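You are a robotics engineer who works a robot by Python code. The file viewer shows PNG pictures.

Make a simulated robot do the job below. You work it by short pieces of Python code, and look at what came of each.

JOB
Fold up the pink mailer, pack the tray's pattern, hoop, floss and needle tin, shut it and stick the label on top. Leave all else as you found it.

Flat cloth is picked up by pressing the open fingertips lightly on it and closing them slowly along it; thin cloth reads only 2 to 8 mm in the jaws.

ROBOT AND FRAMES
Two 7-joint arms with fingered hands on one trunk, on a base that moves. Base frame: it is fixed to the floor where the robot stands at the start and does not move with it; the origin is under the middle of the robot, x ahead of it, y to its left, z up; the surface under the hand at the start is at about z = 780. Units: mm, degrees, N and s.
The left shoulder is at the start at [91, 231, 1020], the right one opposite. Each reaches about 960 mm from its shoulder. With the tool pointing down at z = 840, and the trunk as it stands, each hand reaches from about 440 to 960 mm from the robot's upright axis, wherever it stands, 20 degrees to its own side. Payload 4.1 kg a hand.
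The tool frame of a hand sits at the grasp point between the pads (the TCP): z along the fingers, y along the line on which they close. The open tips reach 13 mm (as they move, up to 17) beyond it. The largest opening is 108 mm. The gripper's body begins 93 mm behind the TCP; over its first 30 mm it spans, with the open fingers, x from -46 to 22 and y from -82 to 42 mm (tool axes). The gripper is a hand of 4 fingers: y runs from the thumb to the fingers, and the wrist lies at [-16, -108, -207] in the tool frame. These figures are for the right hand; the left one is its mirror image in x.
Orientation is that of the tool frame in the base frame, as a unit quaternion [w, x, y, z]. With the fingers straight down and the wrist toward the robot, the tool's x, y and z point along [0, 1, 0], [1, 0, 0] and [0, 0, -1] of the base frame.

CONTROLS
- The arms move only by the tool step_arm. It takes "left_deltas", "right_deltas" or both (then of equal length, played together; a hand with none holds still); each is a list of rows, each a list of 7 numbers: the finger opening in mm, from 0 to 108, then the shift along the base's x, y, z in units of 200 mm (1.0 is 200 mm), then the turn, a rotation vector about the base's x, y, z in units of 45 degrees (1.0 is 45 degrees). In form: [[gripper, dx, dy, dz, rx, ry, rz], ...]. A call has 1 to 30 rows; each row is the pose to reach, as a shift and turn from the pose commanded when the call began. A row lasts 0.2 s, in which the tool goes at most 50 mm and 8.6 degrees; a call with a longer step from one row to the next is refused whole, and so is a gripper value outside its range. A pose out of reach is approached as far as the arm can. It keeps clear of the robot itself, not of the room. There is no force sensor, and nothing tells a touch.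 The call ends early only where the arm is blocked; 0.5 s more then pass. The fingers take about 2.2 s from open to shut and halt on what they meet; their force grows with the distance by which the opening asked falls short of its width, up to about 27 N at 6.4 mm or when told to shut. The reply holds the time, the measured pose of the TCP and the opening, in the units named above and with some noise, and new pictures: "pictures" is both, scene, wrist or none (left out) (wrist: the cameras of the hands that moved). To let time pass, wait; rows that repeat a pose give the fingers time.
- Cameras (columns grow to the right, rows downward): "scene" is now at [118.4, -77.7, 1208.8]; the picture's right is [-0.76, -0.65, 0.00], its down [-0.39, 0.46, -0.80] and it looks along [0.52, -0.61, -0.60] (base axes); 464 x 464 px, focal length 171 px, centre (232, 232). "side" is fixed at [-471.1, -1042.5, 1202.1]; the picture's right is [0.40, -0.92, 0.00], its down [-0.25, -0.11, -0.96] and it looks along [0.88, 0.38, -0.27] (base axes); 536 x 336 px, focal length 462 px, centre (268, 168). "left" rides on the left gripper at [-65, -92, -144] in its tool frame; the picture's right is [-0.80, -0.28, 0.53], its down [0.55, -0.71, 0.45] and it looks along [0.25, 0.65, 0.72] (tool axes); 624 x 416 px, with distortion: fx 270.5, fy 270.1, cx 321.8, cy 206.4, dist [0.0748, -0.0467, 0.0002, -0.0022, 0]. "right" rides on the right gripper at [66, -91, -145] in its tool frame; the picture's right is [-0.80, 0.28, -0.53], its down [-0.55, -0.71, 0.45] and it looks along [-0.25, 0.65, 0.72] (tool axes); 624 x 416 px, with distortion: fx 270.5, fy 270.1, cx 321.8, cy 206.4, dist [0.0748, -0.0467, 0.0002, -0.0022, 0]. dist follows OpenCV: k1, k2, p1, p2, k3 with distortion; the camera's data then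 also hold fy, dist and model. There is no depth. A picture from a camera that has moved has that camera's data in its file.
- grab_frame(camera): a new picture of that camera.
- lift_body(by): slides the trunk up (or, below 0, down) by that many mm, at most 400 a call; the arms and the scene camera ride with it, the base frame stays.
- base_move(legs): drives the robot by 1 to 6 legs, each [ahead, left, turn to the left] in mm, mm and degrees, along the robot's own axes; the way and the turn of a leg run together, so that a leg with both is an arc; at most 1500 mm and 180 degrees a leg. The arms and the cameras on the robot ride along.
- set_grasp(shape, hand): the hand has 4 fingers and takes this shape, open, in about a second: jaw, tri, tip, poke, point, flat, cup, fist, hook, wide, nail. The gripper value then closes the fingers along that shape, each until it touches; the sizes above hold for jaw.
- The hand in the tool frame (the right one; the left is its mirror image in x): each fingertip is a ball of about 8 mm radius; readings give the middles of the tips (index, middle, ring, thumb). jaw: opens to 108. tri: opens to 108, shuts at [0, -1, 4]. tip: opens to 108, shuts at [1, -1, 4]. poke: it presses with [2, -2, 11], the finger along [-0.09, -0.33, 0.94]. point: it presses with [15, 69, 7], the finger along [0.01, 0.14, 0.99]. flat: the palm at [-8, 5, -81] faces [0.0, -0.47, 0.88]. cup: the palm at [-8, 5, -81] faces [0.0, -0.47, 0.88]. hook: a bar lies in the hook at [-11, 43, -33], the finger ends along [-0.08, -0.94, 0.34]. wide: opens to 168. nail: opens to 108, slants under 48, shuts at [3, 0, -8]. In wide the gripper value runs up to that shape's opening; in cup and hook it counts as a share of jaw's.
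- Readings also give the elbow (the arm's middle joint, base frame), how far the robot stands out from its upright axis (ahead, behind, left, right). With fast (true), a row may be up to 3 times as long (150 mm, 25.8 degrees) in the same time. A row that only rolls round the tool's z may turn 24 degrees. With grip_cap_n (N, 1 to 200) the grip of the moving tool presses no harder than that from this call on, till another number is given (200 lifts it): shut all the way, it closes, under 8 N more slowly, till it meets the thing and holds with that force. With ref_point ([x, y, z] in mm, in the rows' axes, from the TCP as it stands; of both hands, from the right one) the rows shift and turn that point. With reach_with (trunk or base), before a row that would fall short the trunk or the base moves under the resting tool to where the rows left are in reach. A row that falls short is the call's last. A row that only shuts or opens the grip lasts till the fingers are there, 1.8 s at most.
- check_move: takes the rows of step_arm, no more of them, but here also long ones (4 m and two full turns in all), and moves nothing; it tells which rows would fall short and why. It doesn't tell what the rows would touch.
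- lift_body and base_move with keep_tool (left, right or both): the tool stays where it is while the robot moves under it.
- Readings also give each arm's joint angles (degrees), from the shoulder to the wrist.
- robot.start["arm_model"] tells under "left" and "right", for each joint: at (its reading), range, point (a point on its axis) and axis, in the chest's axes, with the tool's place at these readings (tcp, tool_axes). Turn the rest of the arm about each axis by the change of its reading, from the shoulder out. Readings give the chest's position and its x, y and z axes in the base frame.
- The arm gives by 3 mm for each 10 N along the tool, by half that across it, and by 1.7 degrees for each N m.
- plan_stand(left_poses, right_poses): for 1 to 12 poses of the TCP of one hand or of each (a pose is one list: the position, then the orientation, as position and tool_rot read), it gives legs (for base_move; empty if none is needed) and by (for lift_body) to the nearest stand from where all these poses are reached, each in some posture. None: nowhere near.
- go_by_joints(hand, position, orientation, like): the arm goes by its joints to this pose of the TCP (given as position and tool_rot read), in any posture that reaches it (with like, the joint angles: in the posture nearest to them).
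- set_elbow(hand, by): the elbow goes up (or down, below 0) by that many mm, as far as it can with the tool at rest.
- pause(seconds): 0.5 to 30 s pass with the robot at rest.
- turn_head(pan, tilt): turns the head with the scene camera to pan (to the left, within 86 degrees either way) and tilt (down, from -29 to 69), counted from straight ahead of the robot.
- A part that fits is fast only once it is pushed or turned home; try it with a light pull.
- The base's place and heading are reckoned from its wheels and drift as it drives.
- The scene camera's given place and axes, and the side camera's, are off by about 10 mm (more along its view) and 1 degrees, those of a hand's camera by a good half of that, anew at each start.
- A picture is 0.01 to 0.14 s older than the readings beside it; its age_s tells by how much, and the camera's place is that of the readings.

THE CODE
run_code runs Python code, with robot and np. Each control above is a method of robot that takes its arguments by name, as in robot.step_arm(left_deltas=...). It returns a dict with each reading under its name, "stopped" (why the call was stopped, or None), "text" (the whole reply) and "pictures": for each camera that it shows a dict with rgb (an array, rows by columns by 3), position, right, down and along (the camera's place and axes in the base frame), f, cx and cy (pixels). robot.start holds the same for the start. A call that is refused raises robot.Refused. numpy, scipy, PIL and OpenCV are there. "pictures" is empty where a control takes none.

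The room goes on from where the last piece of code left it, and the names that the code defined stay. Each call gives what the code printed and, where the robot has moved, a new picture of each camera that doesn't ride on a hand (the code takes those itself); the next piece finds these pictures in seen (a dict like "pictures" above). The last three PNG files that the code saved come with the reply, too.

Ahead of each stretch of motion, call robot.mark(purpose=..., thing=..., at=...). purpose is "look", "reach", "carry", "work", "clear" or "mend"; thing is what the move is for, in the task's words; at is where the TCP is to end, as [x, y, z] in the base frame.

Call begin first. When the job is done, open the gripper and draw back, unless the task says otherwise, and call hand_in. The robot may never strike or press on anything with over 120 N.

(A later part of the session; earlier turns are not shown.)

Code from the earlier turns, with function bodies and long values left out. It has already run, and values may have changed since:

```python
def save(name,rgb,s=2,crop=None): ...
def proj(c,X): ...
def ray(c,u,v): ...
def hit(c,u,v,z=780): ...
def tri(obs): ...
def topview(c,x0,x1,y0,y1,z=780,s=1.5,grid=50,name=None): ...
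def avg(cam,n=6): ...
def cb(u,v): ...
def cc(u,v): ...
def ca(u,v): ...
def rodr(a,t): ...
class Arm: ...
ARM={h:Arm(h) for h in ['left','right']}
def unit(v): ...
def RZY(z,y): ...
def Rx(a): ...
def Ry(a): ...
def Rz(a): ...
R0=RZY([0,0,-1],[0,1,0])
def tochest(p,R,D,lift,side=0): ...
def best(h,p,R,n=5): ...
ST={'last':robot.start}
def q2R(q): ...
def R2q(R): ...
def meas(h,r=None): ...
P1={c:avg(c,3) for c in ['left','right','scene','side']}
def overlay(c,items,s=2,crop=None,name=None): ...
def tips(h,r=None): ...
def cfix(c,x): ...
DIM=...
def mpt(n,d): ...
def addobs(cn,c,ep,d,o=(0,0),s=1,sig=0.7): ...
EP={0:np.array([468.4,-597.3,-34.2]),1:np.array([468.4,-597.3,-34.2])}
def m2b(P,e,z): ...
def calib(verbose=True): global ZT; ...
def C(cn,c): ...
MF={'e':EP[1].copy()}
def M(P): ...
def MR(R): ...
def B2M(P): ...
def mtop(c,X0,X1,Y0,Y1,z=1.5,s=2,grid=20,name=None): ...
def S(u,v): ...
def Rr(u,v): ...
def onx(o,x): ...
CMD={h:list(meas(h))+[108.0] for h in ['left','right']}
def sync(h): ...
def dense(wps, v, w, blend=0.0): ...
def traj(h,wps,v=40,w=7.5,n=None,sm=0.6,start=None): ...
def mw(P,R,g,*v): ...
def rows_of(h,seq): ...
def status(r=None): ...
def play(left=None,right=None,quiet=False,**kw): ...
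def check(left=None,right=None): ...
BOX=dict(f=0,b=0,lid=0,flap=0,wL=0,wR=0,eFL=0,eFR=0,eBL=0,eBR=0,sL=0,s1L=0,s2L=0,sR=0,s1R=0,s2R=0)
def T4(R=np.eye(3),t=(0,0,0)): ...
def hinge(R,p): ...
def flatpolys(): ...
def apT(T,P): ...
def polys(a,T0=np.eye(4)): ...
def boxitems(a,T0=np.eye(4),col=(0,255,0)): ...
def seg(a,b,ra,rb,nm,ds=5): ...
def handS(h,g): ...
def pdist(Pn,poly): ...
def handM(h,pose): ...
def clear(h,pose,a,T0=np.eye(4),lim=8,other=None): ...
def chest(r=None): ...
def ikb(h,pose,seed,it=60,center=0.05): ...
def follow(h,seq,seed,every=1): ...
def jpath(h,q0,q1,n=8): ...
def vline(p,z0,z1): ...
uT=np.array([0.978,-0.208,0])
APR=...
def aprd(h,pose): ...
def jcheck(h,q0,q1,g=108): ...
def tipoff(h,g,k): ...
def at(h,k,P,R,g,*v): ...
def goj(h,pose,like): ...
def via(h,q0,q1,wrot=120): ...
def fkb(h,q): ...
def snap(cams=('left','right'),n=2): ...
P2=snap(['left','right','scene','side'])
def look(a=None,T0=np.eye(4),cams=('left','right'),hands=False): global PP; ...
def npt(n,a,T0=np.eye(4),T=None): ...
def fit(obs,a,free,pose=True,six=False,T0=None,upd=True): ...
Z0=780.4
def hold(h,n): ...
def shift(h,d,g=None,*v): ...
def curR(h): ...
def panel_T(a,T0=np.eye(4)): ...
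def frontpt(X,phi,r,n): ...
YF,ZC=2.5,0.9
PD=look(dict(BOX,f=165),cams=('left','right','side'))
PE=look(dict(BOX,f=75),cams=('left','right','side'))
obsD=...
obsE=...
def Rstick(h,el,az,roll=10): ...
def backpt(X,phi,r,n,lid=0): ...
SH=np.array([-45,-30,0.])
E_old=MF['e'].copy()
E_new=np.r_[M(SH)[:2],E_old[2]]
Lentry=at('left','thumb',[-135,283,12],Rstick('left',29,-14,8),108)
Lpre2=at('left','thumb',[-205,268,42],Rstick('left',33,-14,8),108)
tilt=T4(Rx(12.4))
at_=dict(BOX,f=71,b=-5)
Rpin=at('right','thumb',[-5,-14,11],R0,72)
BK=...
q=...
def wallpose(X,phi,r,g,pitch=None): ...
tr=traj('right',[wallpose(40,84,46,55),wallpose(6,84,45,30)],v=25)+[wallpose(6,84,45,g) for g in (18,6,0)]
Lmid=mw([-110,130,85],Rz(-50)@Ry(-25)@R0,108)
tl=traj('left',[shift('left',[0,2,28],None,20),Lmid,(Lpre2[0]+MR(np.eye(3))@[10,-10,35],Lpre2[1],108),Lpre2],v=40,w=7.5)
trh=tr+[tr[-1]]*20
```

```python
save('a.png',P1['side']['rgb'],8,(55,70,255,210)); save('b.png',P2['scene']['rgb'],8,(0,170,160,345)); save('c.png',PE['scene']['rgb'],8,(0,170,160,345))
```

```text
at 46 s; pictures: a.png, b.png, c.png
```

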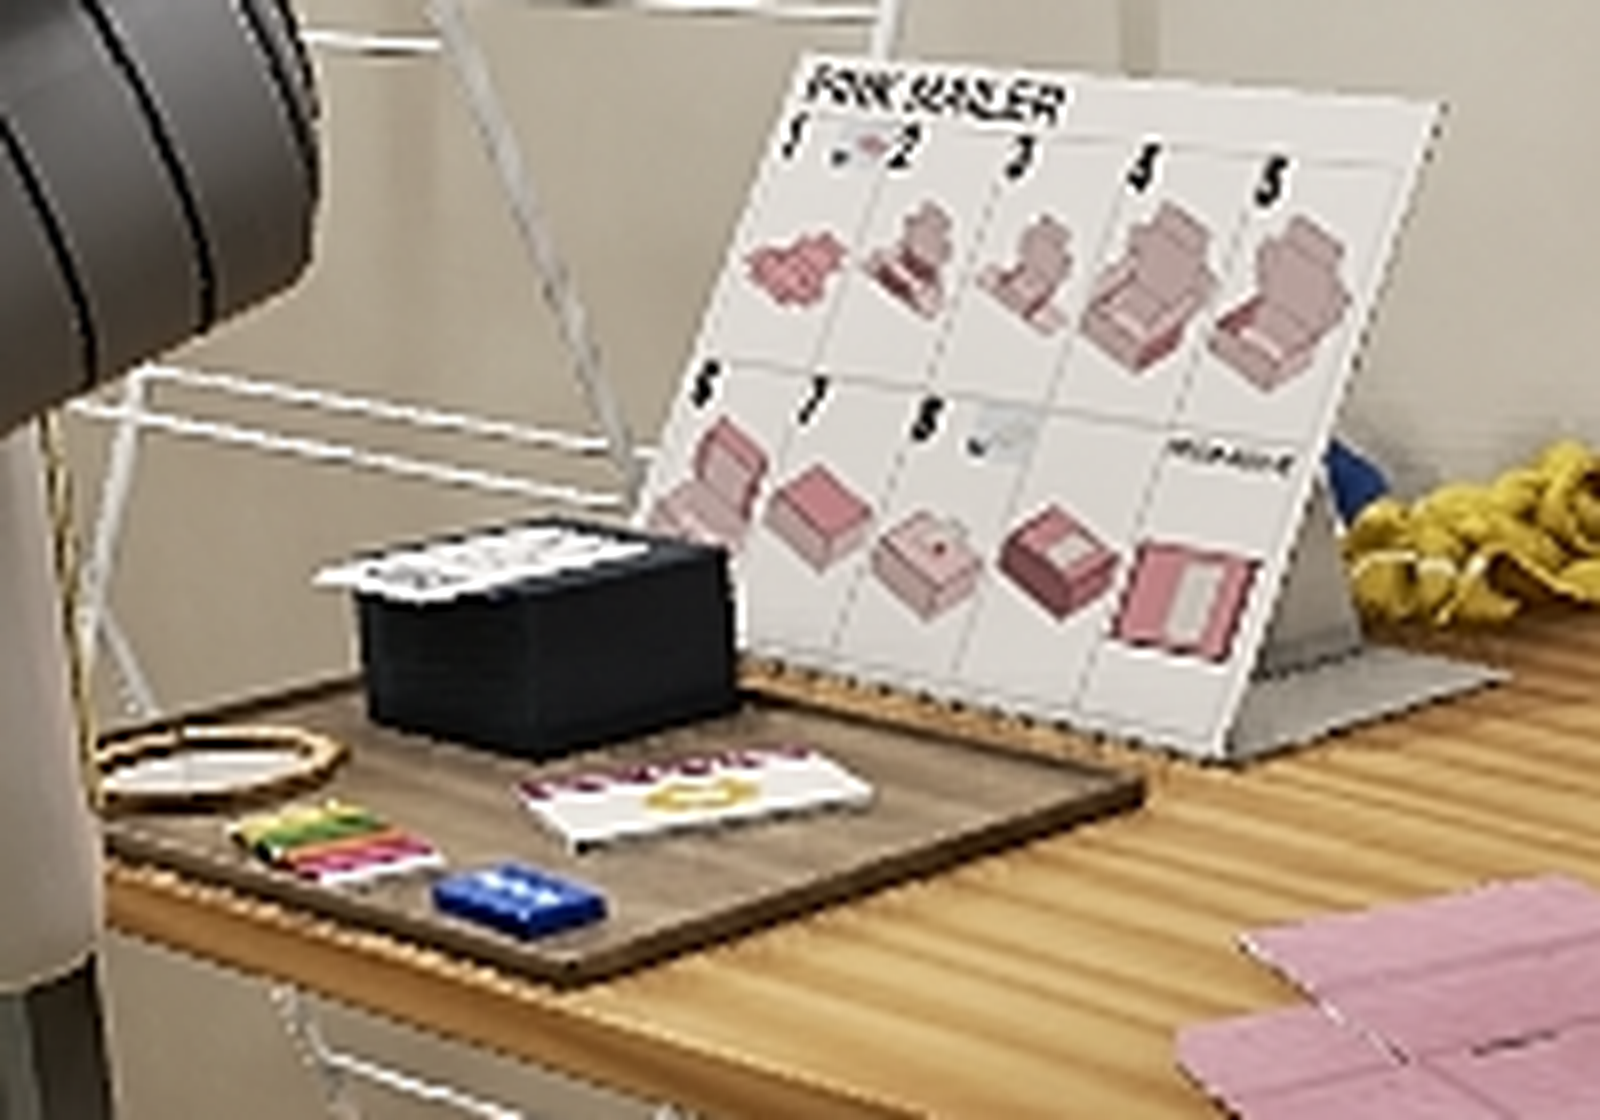

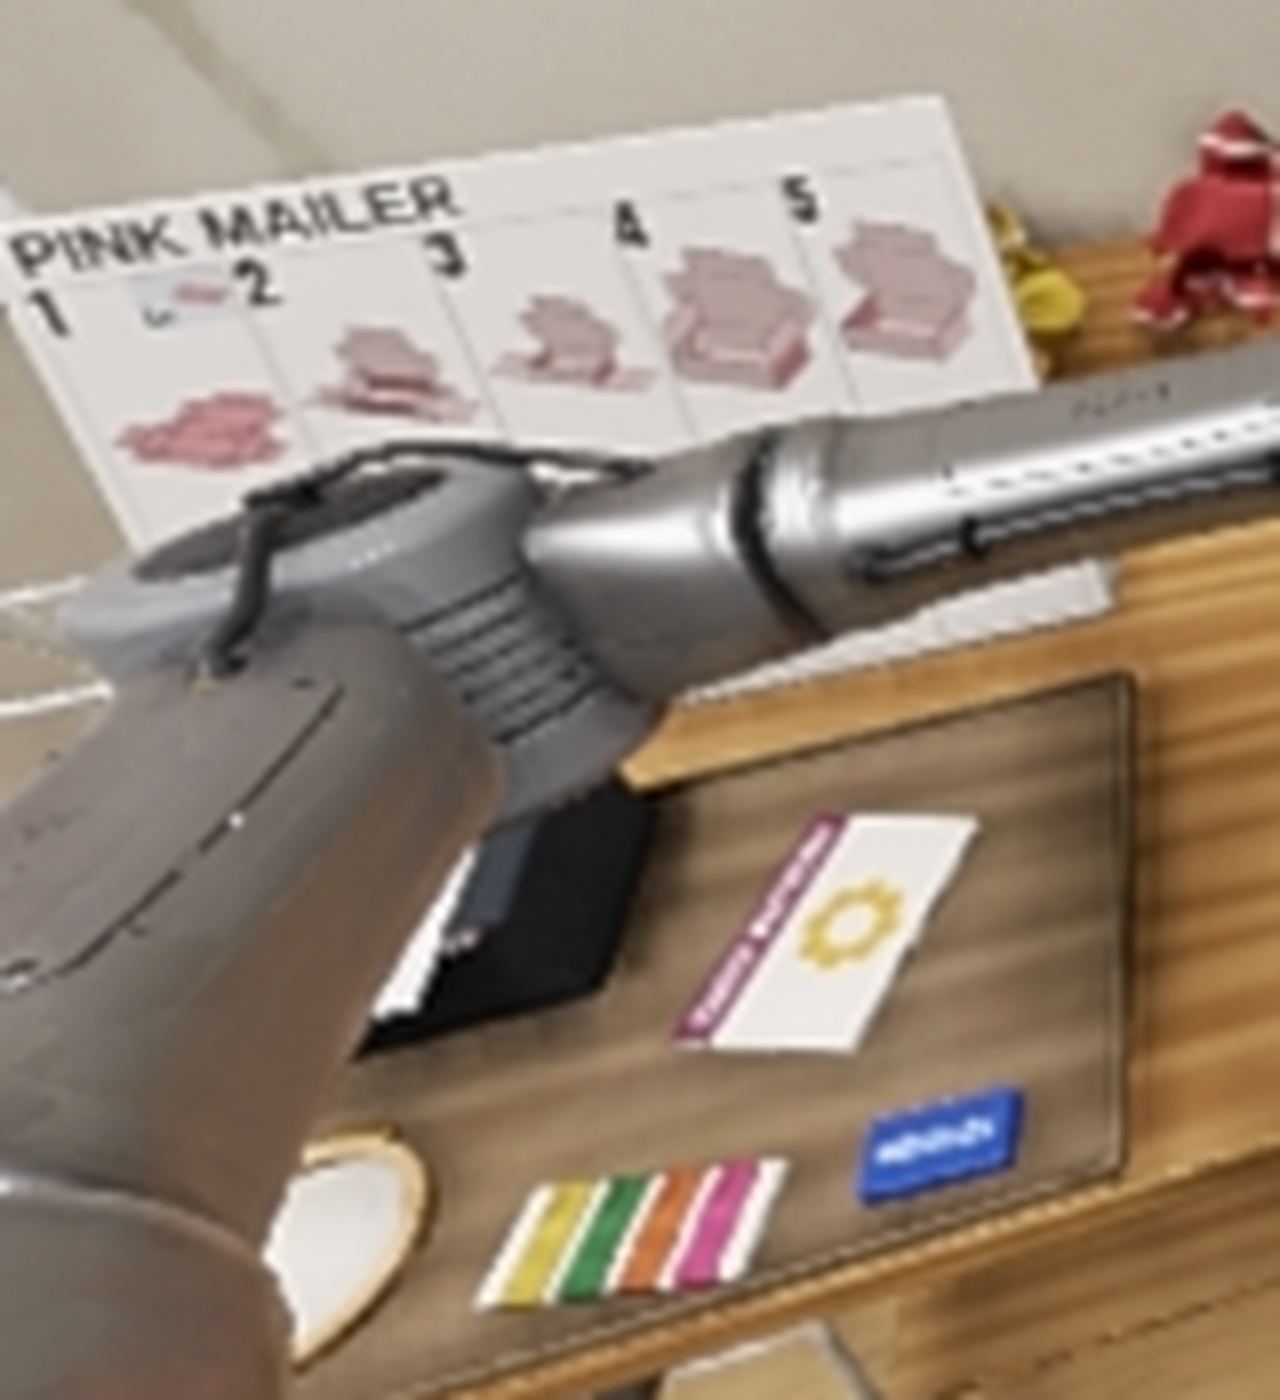

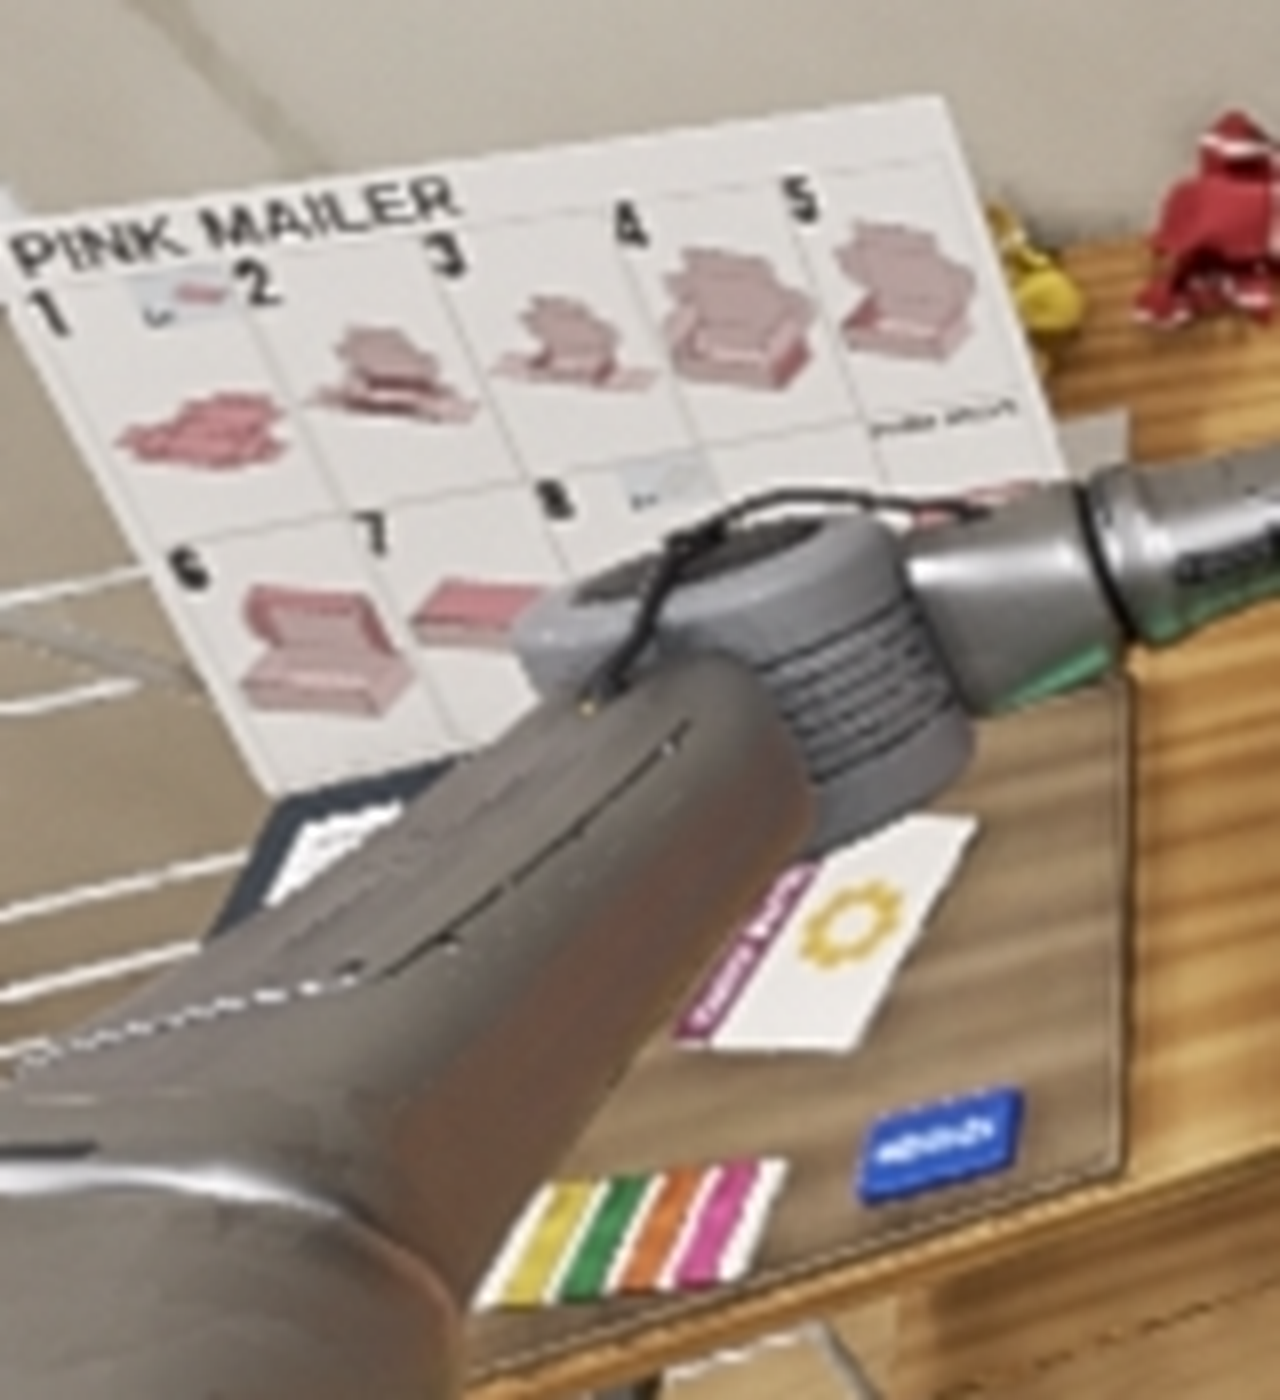

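```python
cs=C('side',P1['side']); cn=C('scene',P2['scene'])
S=lambda u,v:(cs,55+u/8,70+v/8); N_=lambda u,v:(cn,u/8,170+v/8)
cTR,e1=tri([S(1447,103),N_(940,95)]); cBR,e2=tri([S(1228,758),N_(1115,603)]); print(cTR,cBR,e1,e2)
vT=np.array([0.208,0.978,0]); CARD=np.array([cBR,cTR,cTR+vT*400,cBR+vT*400])
dFR=hit(*S(533,757),785); dBR=hit(*S(738,712),785); print(dFR,dBR,tri([S(533,757),N_(603,988)]), tri([S(533,595),N_(500,925)]))
DISP=np.array([dFR,dBR,dBR+vT*125,dFR+vT*125]); DISP[:,2]=865
def armS(h,q):
    c,A=chest(); p,R,Ps,As=ARM[h].fk(np.array(q,float)); Ps=c+Ps@A.T; As=As@A.T
    w=Ps[5]; fe=Ps[4]+As[4]*((w-Ps[4])@As[4])
    S_=seg(Ps[1],Ps[3],60,55,'upper',25)+seg(Ps[3]-As[3]*25,Ps[3]+As[3]*25,68,68,'elbow',25)+seg(Ps[3],Ps[4],50,45,'fore',25)+seg(Ps[4],fe,42,42,'fore',20)+seg(fe,w+(w-fe)*0.1,42,45,'wr',15)
    return np.array([s[:4] for s in S_]),np.array([s[4] for s in S_])
def env(h,pose,q,a=None,lim=40):
    A,N=armS(h,q); H_,NH=handS(h,pose[2]); Pn=np.vstack([A[:,:3],pose[0]+H_[:,:3]@pose[1].T]); r=np.r_[A[:,3],H_[:,3]]; N=np.r_[N,NH]; isarm=np.arange(len(N))<len(A)
    u=Pn@uT; v=Pn@vT; out={}
    ob={'card':pdist(Pn,CARD)-r,'disp':pdist(Pn,DISP)-r,'apron':np.linalg.norm(Pn[:,None]-APR[None],axis=2).min(1)-r}
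    ob['table']=np.where(isarm|(N=='wrist')|(N=='cam'),np.hypot(np.maximum(Pn[:,2]-780,0),np.maximum(503-u,0))-r,999)
    ob['tray']=np.sqrt(np.maximum(Pn[:,2]-802,0)**2+np.maximum(515-u,0)**2+np.maximum(u-835,0)**2+np.maximum(-95-v,0)**2)-r
    if a:
        ob['box']=np.where(isarm,np.min([pdist(B2M(Pn),pv) for pv in polys(a).values()],0)-r,999)
    for k,d in ob.items():
        i=d.argmin()
        if d[i]<lim: out[k+'/'+N[i]]=round(float(d[i]))
    return out
def audit(h,seq,a=None,every=2,q=None,hl=10,other=None,lim=40):
    q=np.array(ST['last'][h+'_joint angles'] if q is None else q,float)
    for i,s in enumerate(seq):
        q,e,Ps=ikb(h,s,q,15,0.02)
        aa=a[i] if isinstance(a,list) else a
        if i%every==0 or i==len(seq)-1:
            o=other[min(i,len(other)-1)] if isinstance(other,list) else other
            print(i,B2M(s[0]).round(),round(s[2]),q.round().astype(int).tolist(),'' if e<2 else 'ERR %.0f'%e,env(h,s,q,aa,lim),{str(k):v for k,v in clear(h,s,aa,lim=hl,other=o).items() if not k.startswith('table/') or 'cam' in k or True} if aa else '')
    return q
audit('left',tl,BOX)
```

```text
[ 977.4 -291.9 1038.4] [ 825.4 -261.1  780.6] [array([-0.5,  0.6]), array([ 0.2, -0.6])] [array([-0.4,  0.3]), array([ 0.1, -0.3])]
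[703.4  -0.7 785. ] [796.2 -34.1 785. ] (array([691.7,  -8.5, 788.3]), [array([-0.6,  0.2]), array([ 0.4, -0.5])]) (array([693.6,  -9.4, 855.4]), [array([-1.9,  0.6]), array([ 1.3, -1.7])])
0 [-30.  91.  16.] 108 [56, 32, -65, 86, 74, -49, -17]  {} {'floor/index': 3.4, 'floor/middle': 3.7, 'floor/ring': 7.7, 'floor/thumb': 3.5, 'table/index': 5.0, 'table/middle': 5.3, 'table/ring': 9.3, 'table/thumb': 5.1}
2 [-44.  99.  43.] 108 [56, 34, -61, 88, 77, -51, -11]  {} {}
4 [-72. 112.  61.] 108 [54, 38, -57, 88, 79, -52, -2]  {} {}
6 [-100.  126.   79.] 108 [52, 41, -53, 88, 82, -52, 9]  {} {}
8 [-130.  150.   87.] 108 [48, 44, -49, 90, 79, -46, 18]  {} {}
10 [-160.  182.   89.] 108 [42, 46, -45, 90, 72, -37, 29]  {} {}
12 [-190.  213.   92.] 108 [35, 44, -39, 90, 60, -30, 42]  {} {}
14 [-220.  245.   94.] 108 [29, 38, -30, 87, 44, -27, 55]  {} {}
16 [-250.  275.   94.] 108 [26, 29, -19, 83, 31, -25, 63]  {} {}
18 [-267.  293.   62.] 108 [26, 27, -17, 75, 31, -19, 62]  {} {}
at 46 s; pictures: none, as the robot has not moved
```

```python
robot.mark(purpose='reach',thing='front wall and lid wing of the pink mailer',at=list(map(float,tr[-1][0])))
tr=hold('right',2)+tr
play(left=tl,right=tr); print(ST['last']['right_fingertips'])
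PF=look(BOX,cams=('left','right','scene'))
```

```text
left M [-266.2  292.    63.2] err [ 1.2 -1.3  0.8] rot 0.1 gap 104.3 q [26, 26, -17, 76, 30, -20, 62] elb [-476. -222.  138.]
right M [ 7.1 -0.6 45.8] err [1.1 1.6 0.1] rot 0.2 gap 0.0 q [27, 21, -50, 114, 2, -84, 51] elb [ 237. -364.  115.]
[[8.9, 4.6, 4.8], [-9.8, 4.6, 4.1], [-27.1, 4.4, -0.4], [1.2, -7.3, 2.8]]
at 51 s; pictures: scene, side, a.png, b.png, c.png
```

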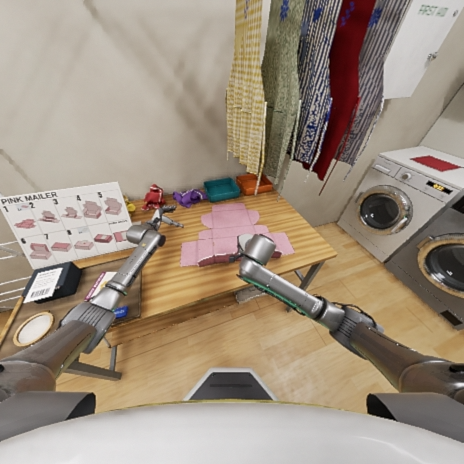

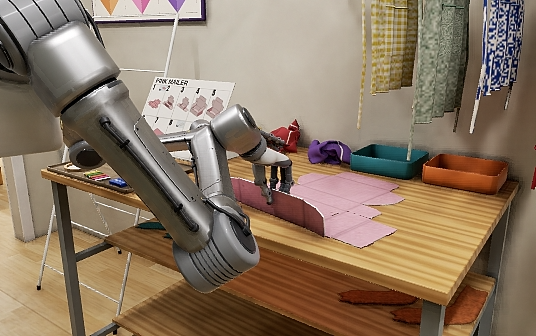

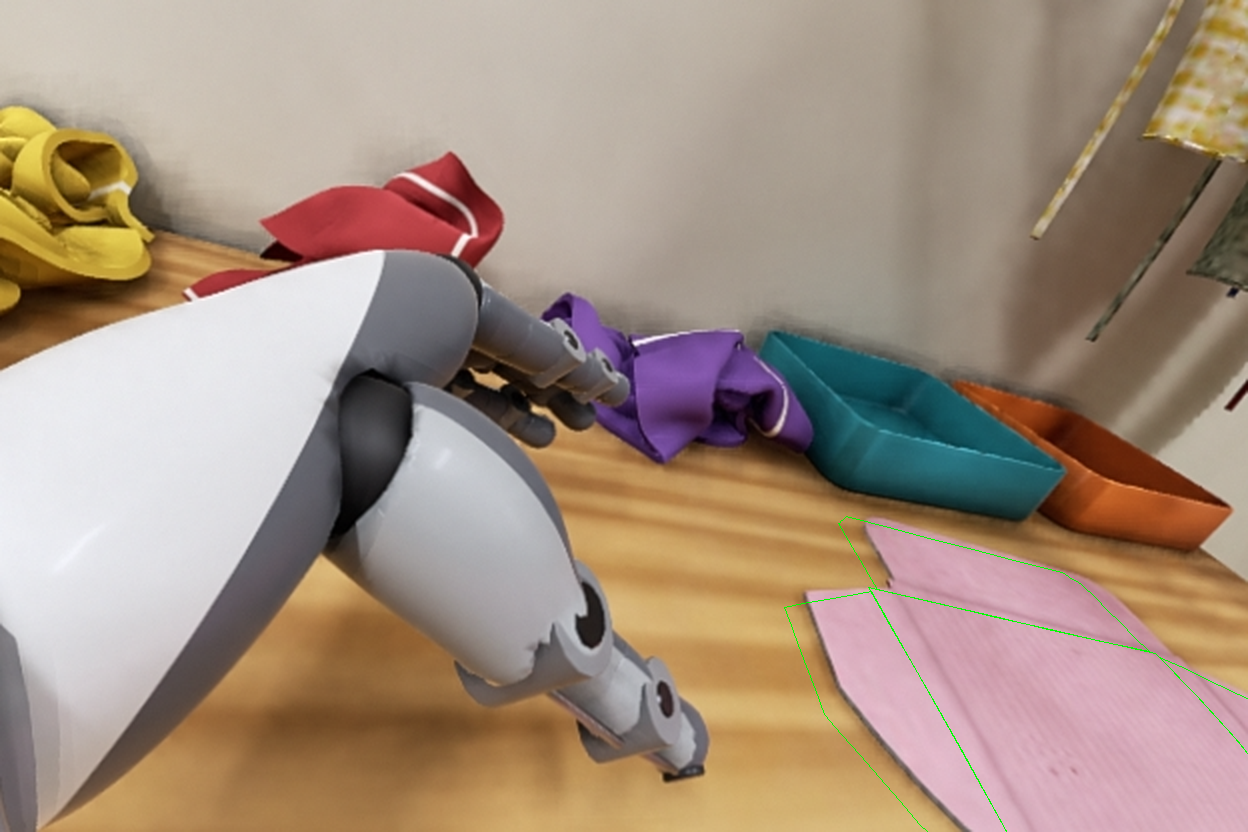

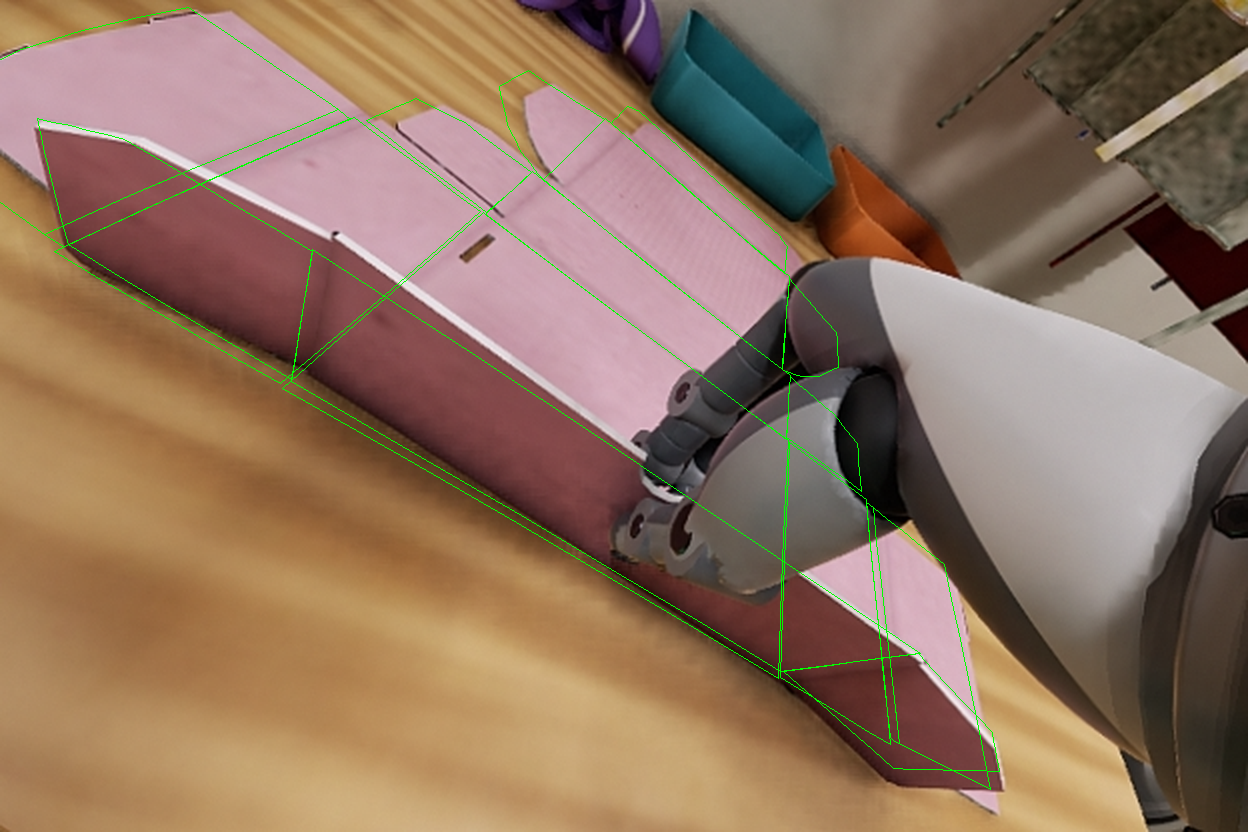

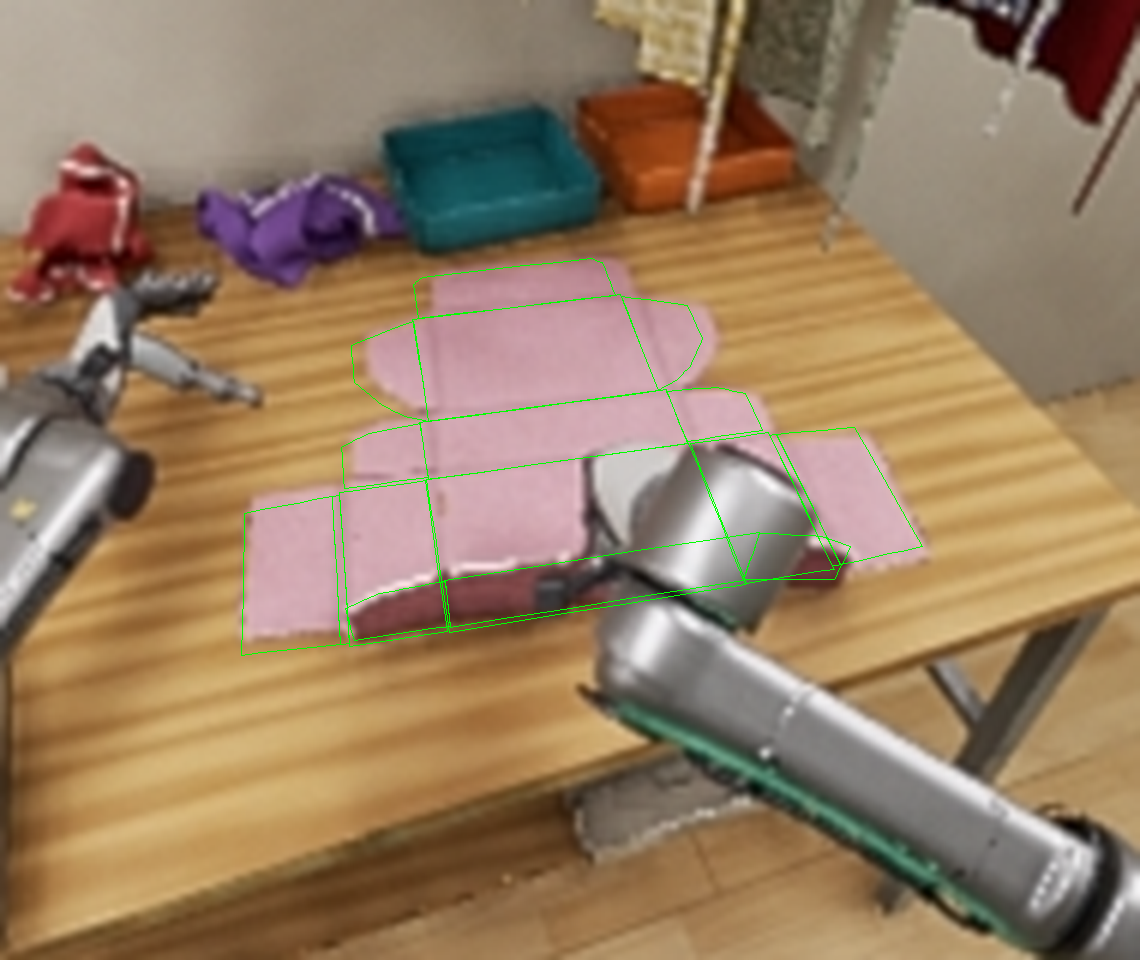

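```python
p0=B2M(CMD['right'][0])
MF['e']=E_new.copy()
def wp(phi,r,dz=0,g=0): 
    P=np.array(frontpt(6,phi,r,0))+[0,3,dz]; return mw(P,Rz(2.5)@Rx(90-phi)@R0,g)
tr=traj('right',[wp(84,45,1),wp(76,44,-1),wp(66,44,-2.2),wp(57,44,-2.5)],v=18,w=5)
check(right=tr)
robot.mark(purpose='carry',thing='pink mailer',at=list(map(float,tr[-1][0])))
play(right=tr)
PG=look(dict(BOX,f=71,b=-5,eFL=-11),T4(Rx(12.4)),cams=('left','right','side'))
```

```text
right 10 every row is in reach
right fingertips at the last pose, as now bent (base frame): [[472.0, -566.0, 814.0], [466.0, -584.0, 815.0], [457.0, -600.0, 818.0], [458.0, -570.0, 809.0]]
left M [-220.6  321.1   62.1] err [ 1.7 -2.2 -0.3] rot 0.1 gap 104.3 q [26, 26, -17, 76, 30, -20, 62] elb [-431. -192.  138.]
right M [  5.2 -21.   38.1] err [-0.8 -2.5  2.8] rot 0.4 gap 0.0 q [12, 22, -61, 113, -41, -60, 68] elb [ 276. -440.   78.]
at 53 s; pictures: scene, side, a.png, b.png, c.png
```

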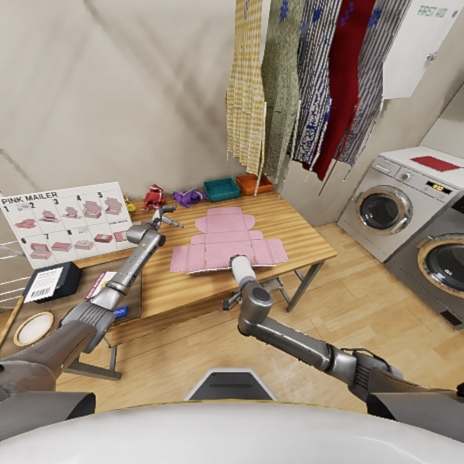

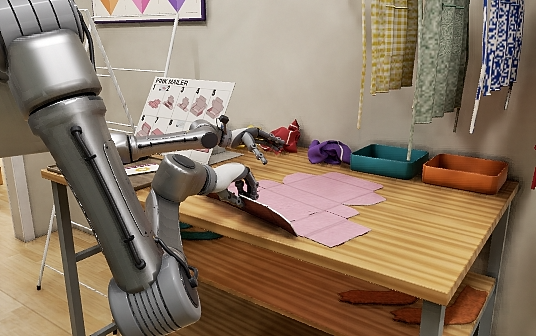

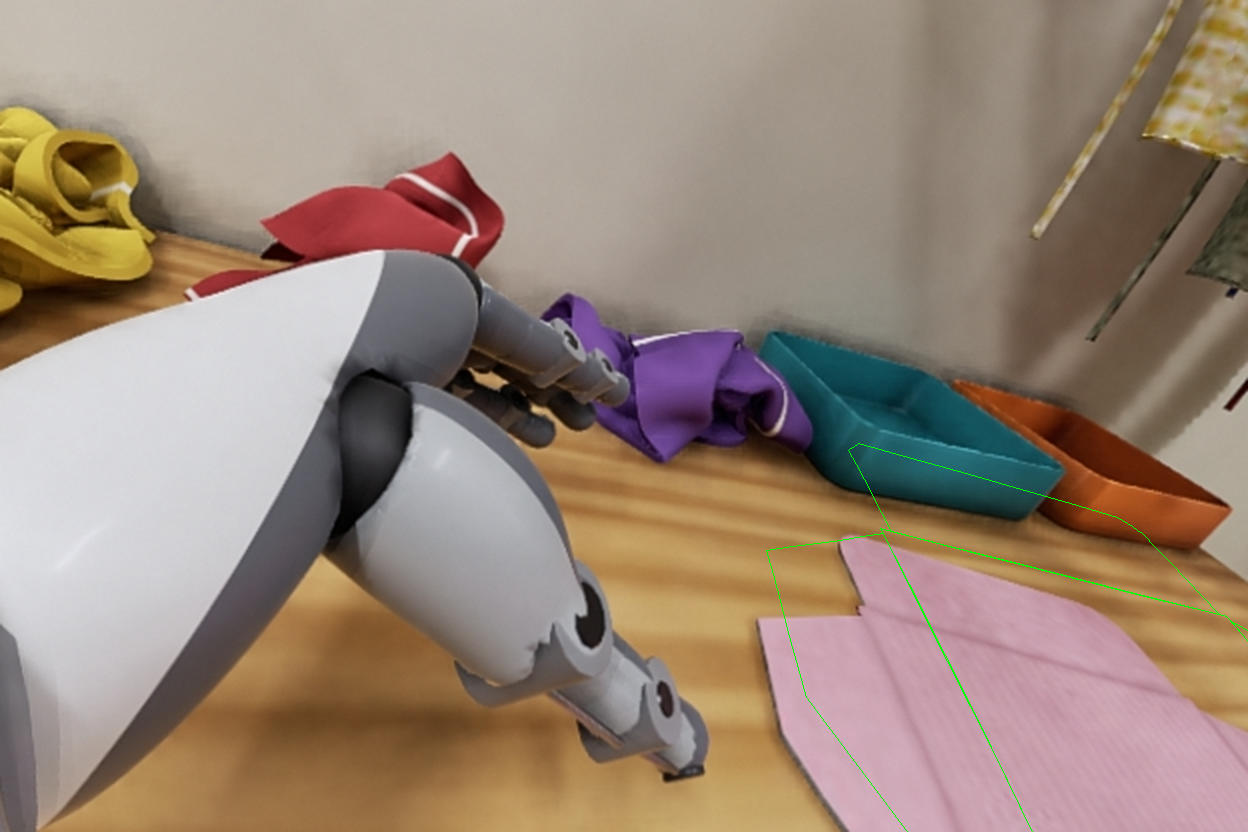

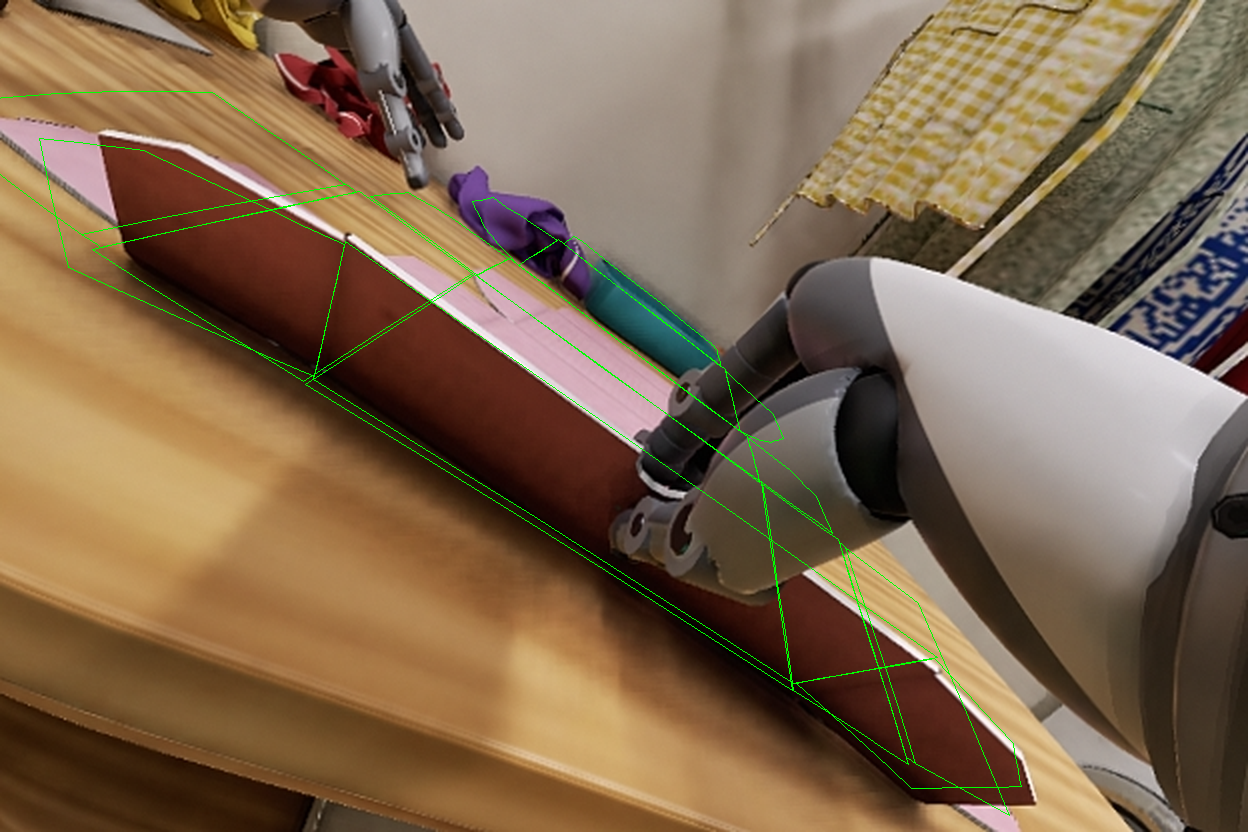

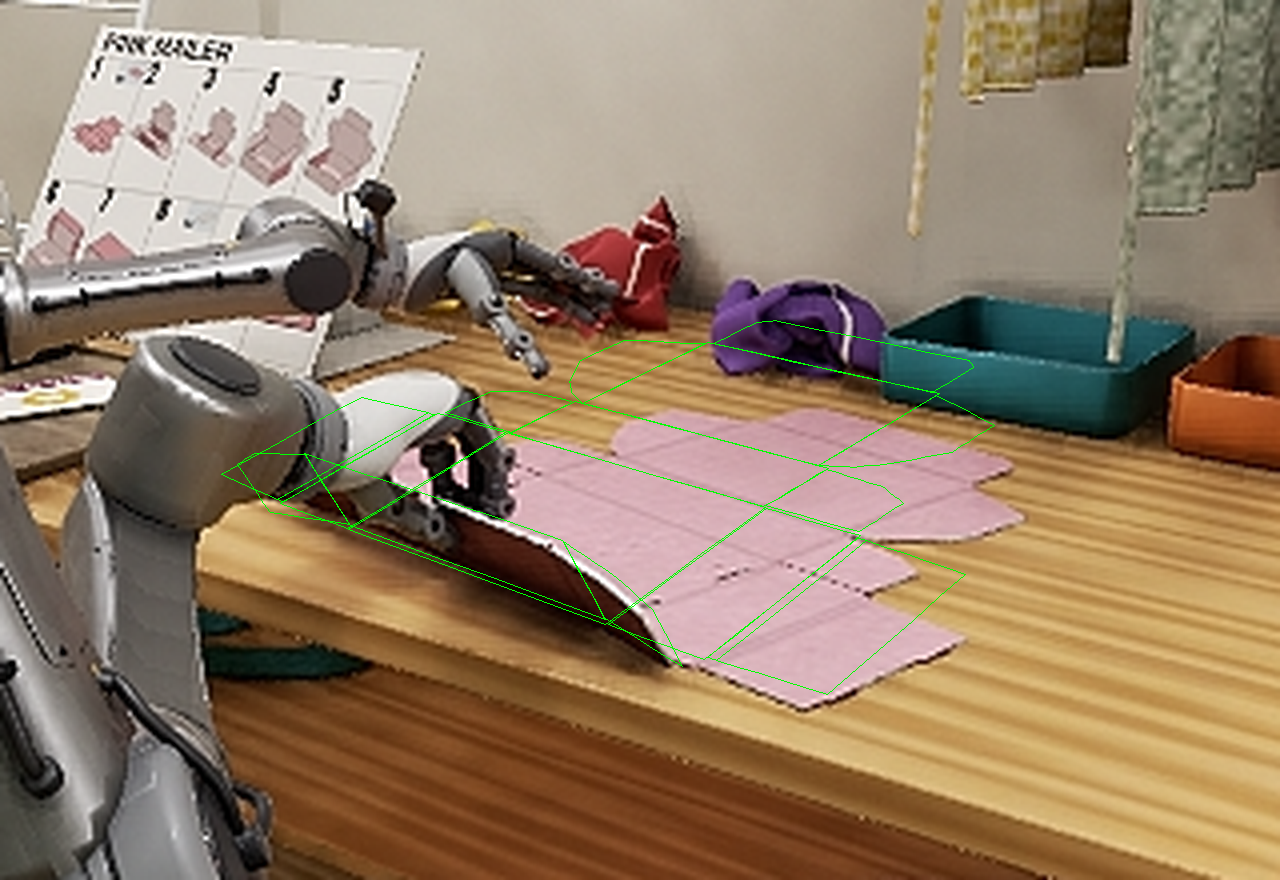

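```python
obsG=[('left',PG['left'],{'Lw2':(759,620),'Lw1':(783,733),'Lf0':(861,606)},(0,0),2),
      ('right',PG['right'],{'LeF4=':(348,238),'LeF2=':(101,133),'LeF3=':(188,146),'ReF4=':(940,673),'ReF2=':(1033,802),'Lw0':(504,318)},(0,0),2),
      ('side',PG['side'],{'RiF':(803,708),'RiB':(966,637),'Rw2':(1027,518),'ReB2':(918,575)},(130,70),4)]
a=dict(BOX,f=57); fit(obsG,a,['f','eFR','eFL']); print(B2M(CMD['right'][0]))
rho=11.5
T_roll=T4(np.eye(3),(0,0,0))@hinge(Ry(rho),[183,0,0])
T_model=T_roll@hinge(Rx(-3),[0,0,0])
Lentry=at('left','thumb',[-136,288,12],Rstick('left',33,-10,12),108)
q,e,Ps=ikb('left',Lentry,ST['last']['left_joint angles']); a2=dict(BOX,b=3,sL=-3,sR=10,wR=8)
print(q,clear('left',Lentry,a2,T_model,lim=25),env('left',Lentry,q)); print({k:apT(T_model,np.array(v)).round() for k,v in dict(wing=[-165,285,0],side=[-261,143,0],br=[113,149,0]).items()})
A_,N_a=armS('left',q); print(min((pdist(B2M(A_[:,:3]),pv)-A_[:,3]).min() for pv in polys(a2,T_model).values()))
print(ST['last']['left_fingertips'])
```

```text
pose [ 485.7 -573.5  -25. ] shift in M [-1.2  3.4] dth -4.8 {'f': np.float64(56.5), 'eFR': np.float64(-6.1), 'eFL': np.float64(-5.9)} 
 rms 1.46 [(('left', 'Lf0'), [3.5, 2.1]), (('right', 'Lw0'), [4.0, 1.7])]
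[  9.  -21.2  35.3]
[ 46.2  29.6 -53.6  51.6  61.    4.5  55.1] {'wL/thumb': 11.2, 's2L/wrist': 10.9, 'table/ring': 21.4, 'table/thumb': 4.0} {}
{'wing': array([-161.,  285.,   55.]), 'side': array([-254.,  143.,   81.]), 'br': array([113., 149.,   6.])}
-16.64370481876877
[[-9.1, 60.8, 3.7], [8.7, 60.7, 5.0], [28.2, 61.6, -0.2], [6.8, -61.0, 2.5]]
at 53 s; pictures: none, as the robot has not moved
```

```python
for el,az,ro,Y in [(33,-10,12,288),(35,0,12,295),(38,0,10,295),(40,-5,8,295),(38,8,10,300),(42,0,5,300)]:
    w=at('left','thumb',[-138,Y,12],Rstick('left',el,az,ro),108)
    q,e,Ps=ikb('left',w,ST['last']['left_joint angles'],40,0.01); A_,N_a=armS('left',q)
    d=np.min([pdist(B2M(A_[:,:3]),pv)-A_[:,3] for pv in polys(a2,T_model).values()],0)
    print(el,az,ro,q.round(),round(e,1),'arm-box',d.min().round(),N_a[d.argmin()],'wrist',Ps[5].round(),{str(k):v for k,v in clear('left',w,a2,T_model,lim=25).items()},env('left',w,q,None,70))
```

```text
33 -10 12 [ 46.  30. -54.  52.  62.   5.  54.] 0.0 arm-box -16.0 wr wrist [-300.  176.   97.] {'wL/thumb': 12.5, 's2L/wrist': 12.4, 'table/ring': 21.4, 'table/thumb': 4.0} {'table/wrist': 44}
35 0 12 [  62.   22. -120.   21.   75.   37.   97.] 0.4 arm-box -6.0 fore wrist [-314.  212.  103.] {'wL/thumb': 10.8, 'table/ring': 22.1, 'table/thumb': 4.0} {'table/fore': 20}
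38 0 10 [  61.   28. -100.   33.   62.   26.   90.] 0.0 arm-box -9.0 fore wrist [-308.  212.  114.] {'wL/thumb': 8.3, 'table/ring': 19.7, 'table/thumb': 4.0} {'table/fore': 37}
40 -5 8 [ 54.  32. -66.  50.  83.   0.  42.] 0.0 arm-box 23.0 wr wrist [-294.  197.  122.] {'wL/thumb': 6.6, 'table/ring': 17.1, 'table/thumb': 4.0} {'table/wrist': 63}
38 8 10 [  70.   23. -140.   31.   89.   43.   96.] 40.7 arm-box 5.0 fore wrist [-305.  223.  129.] {'flap/index': 14.1, 'wL/thumb': 7.6, 'table/ring': 19.7, 'table/thumb': 4.0} {'table/fore': 47}
42 0 5 [ 54.  26. -42.  41.  97. -18.   7.] 0.0 arm-box 56.0 wr wrist [-295.  215.  131.] {'wL/thumb': 4.8, 'table/middle': 24.4, 'table/ring': 13.2, 'table/thumb': 4.0} {'table/wrist': 70}
at 53 s; pictures: none, as the robot has not moved
```

```python
Rcur=curR('right'); Pcur=B2M(CMD['right'][0])
Rup=Rx(-27)@Rcur; Pup=Rx(-27)@(Pcur-[0,2.5,0.9]+[0,0,2.5])+[0,2.5,0.9]
def rollpose(rho,g=0):
    T=hinge(Ry(rho),[183,0,0]); return mw(apT(T,Pup),T[:3,:3]@Rup,g)
tr=traj('right',[mw(Rx(-14)@(Pcur-[0,2.5,0.9]+[0,0,2.5])+[0,2.5,0.9],Rx(-14)@Rcur,0),rollpose(3),rollpose(12.5)],v=20,w=6)
RLs=Rstick('left',42,-8,5)
tl=traj('left',[at('left','thumb',[-196,288,24],RLs,108)],n=len(tr))
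check(left=tl,right=tr); audit('left',tl,a2,3)
robot.mark(purpose='work',thing='pink mailer',at=list(map(float,tr[-1][0])))
play(left=tl,right=tr)
PH=look(dict(a2,f=84),T_model,cams=('left','right','side'))
```

```text
left 8 every row is in reach
left fingertips at the last pose, as now bent (base frame): [[942.0, -554.0, 839.0], [947.0, -543.0, 825.0], [954.0, -528.0, 814.0], [830.0, -517.0, 805.0]]
right 8 every row is in reach
right fingertips at the last pose, as now bent (base frame): [[484.0, -586.0, 860.0], [476.0, -604.0, 857.0], [469.0, -620.0, 854.0], [468.0, -589.0, 858.0]]
0 [-244.  304.   61.] 108 [28, 27, -19, 73, 32, -19, 61]  {} {}
3 [-227.  323.   52.] 108 [34, 29, -26, 67, 40, -18, 57]  {} {}
6 [-210.  342.   44.] 108 [41, 31, -36, 60, 51, -17, 51]  {} {}
7 [-206.  346.   42.] 108 [42, 32, -38, 58, 55, -16, 49]  {} {}
left M [-207.8  343.1   40.9] err [-1.3 -2.6 -1.5] rot 0.3 gap 104.3 q [41, 32, -38, 60, 52, -16, 52] elb [-412. -152.  208.]
right M [23.  -4.6 83. ] err [ 0.2 -2.8  1.9] rot 0.4 gap 0.0 q [22, 23, -46, 124, 8, -79, 56] elb [ 320. -337.  109.]
at 56 s; pictures: scene, side, a.png, b.png, c.png
```

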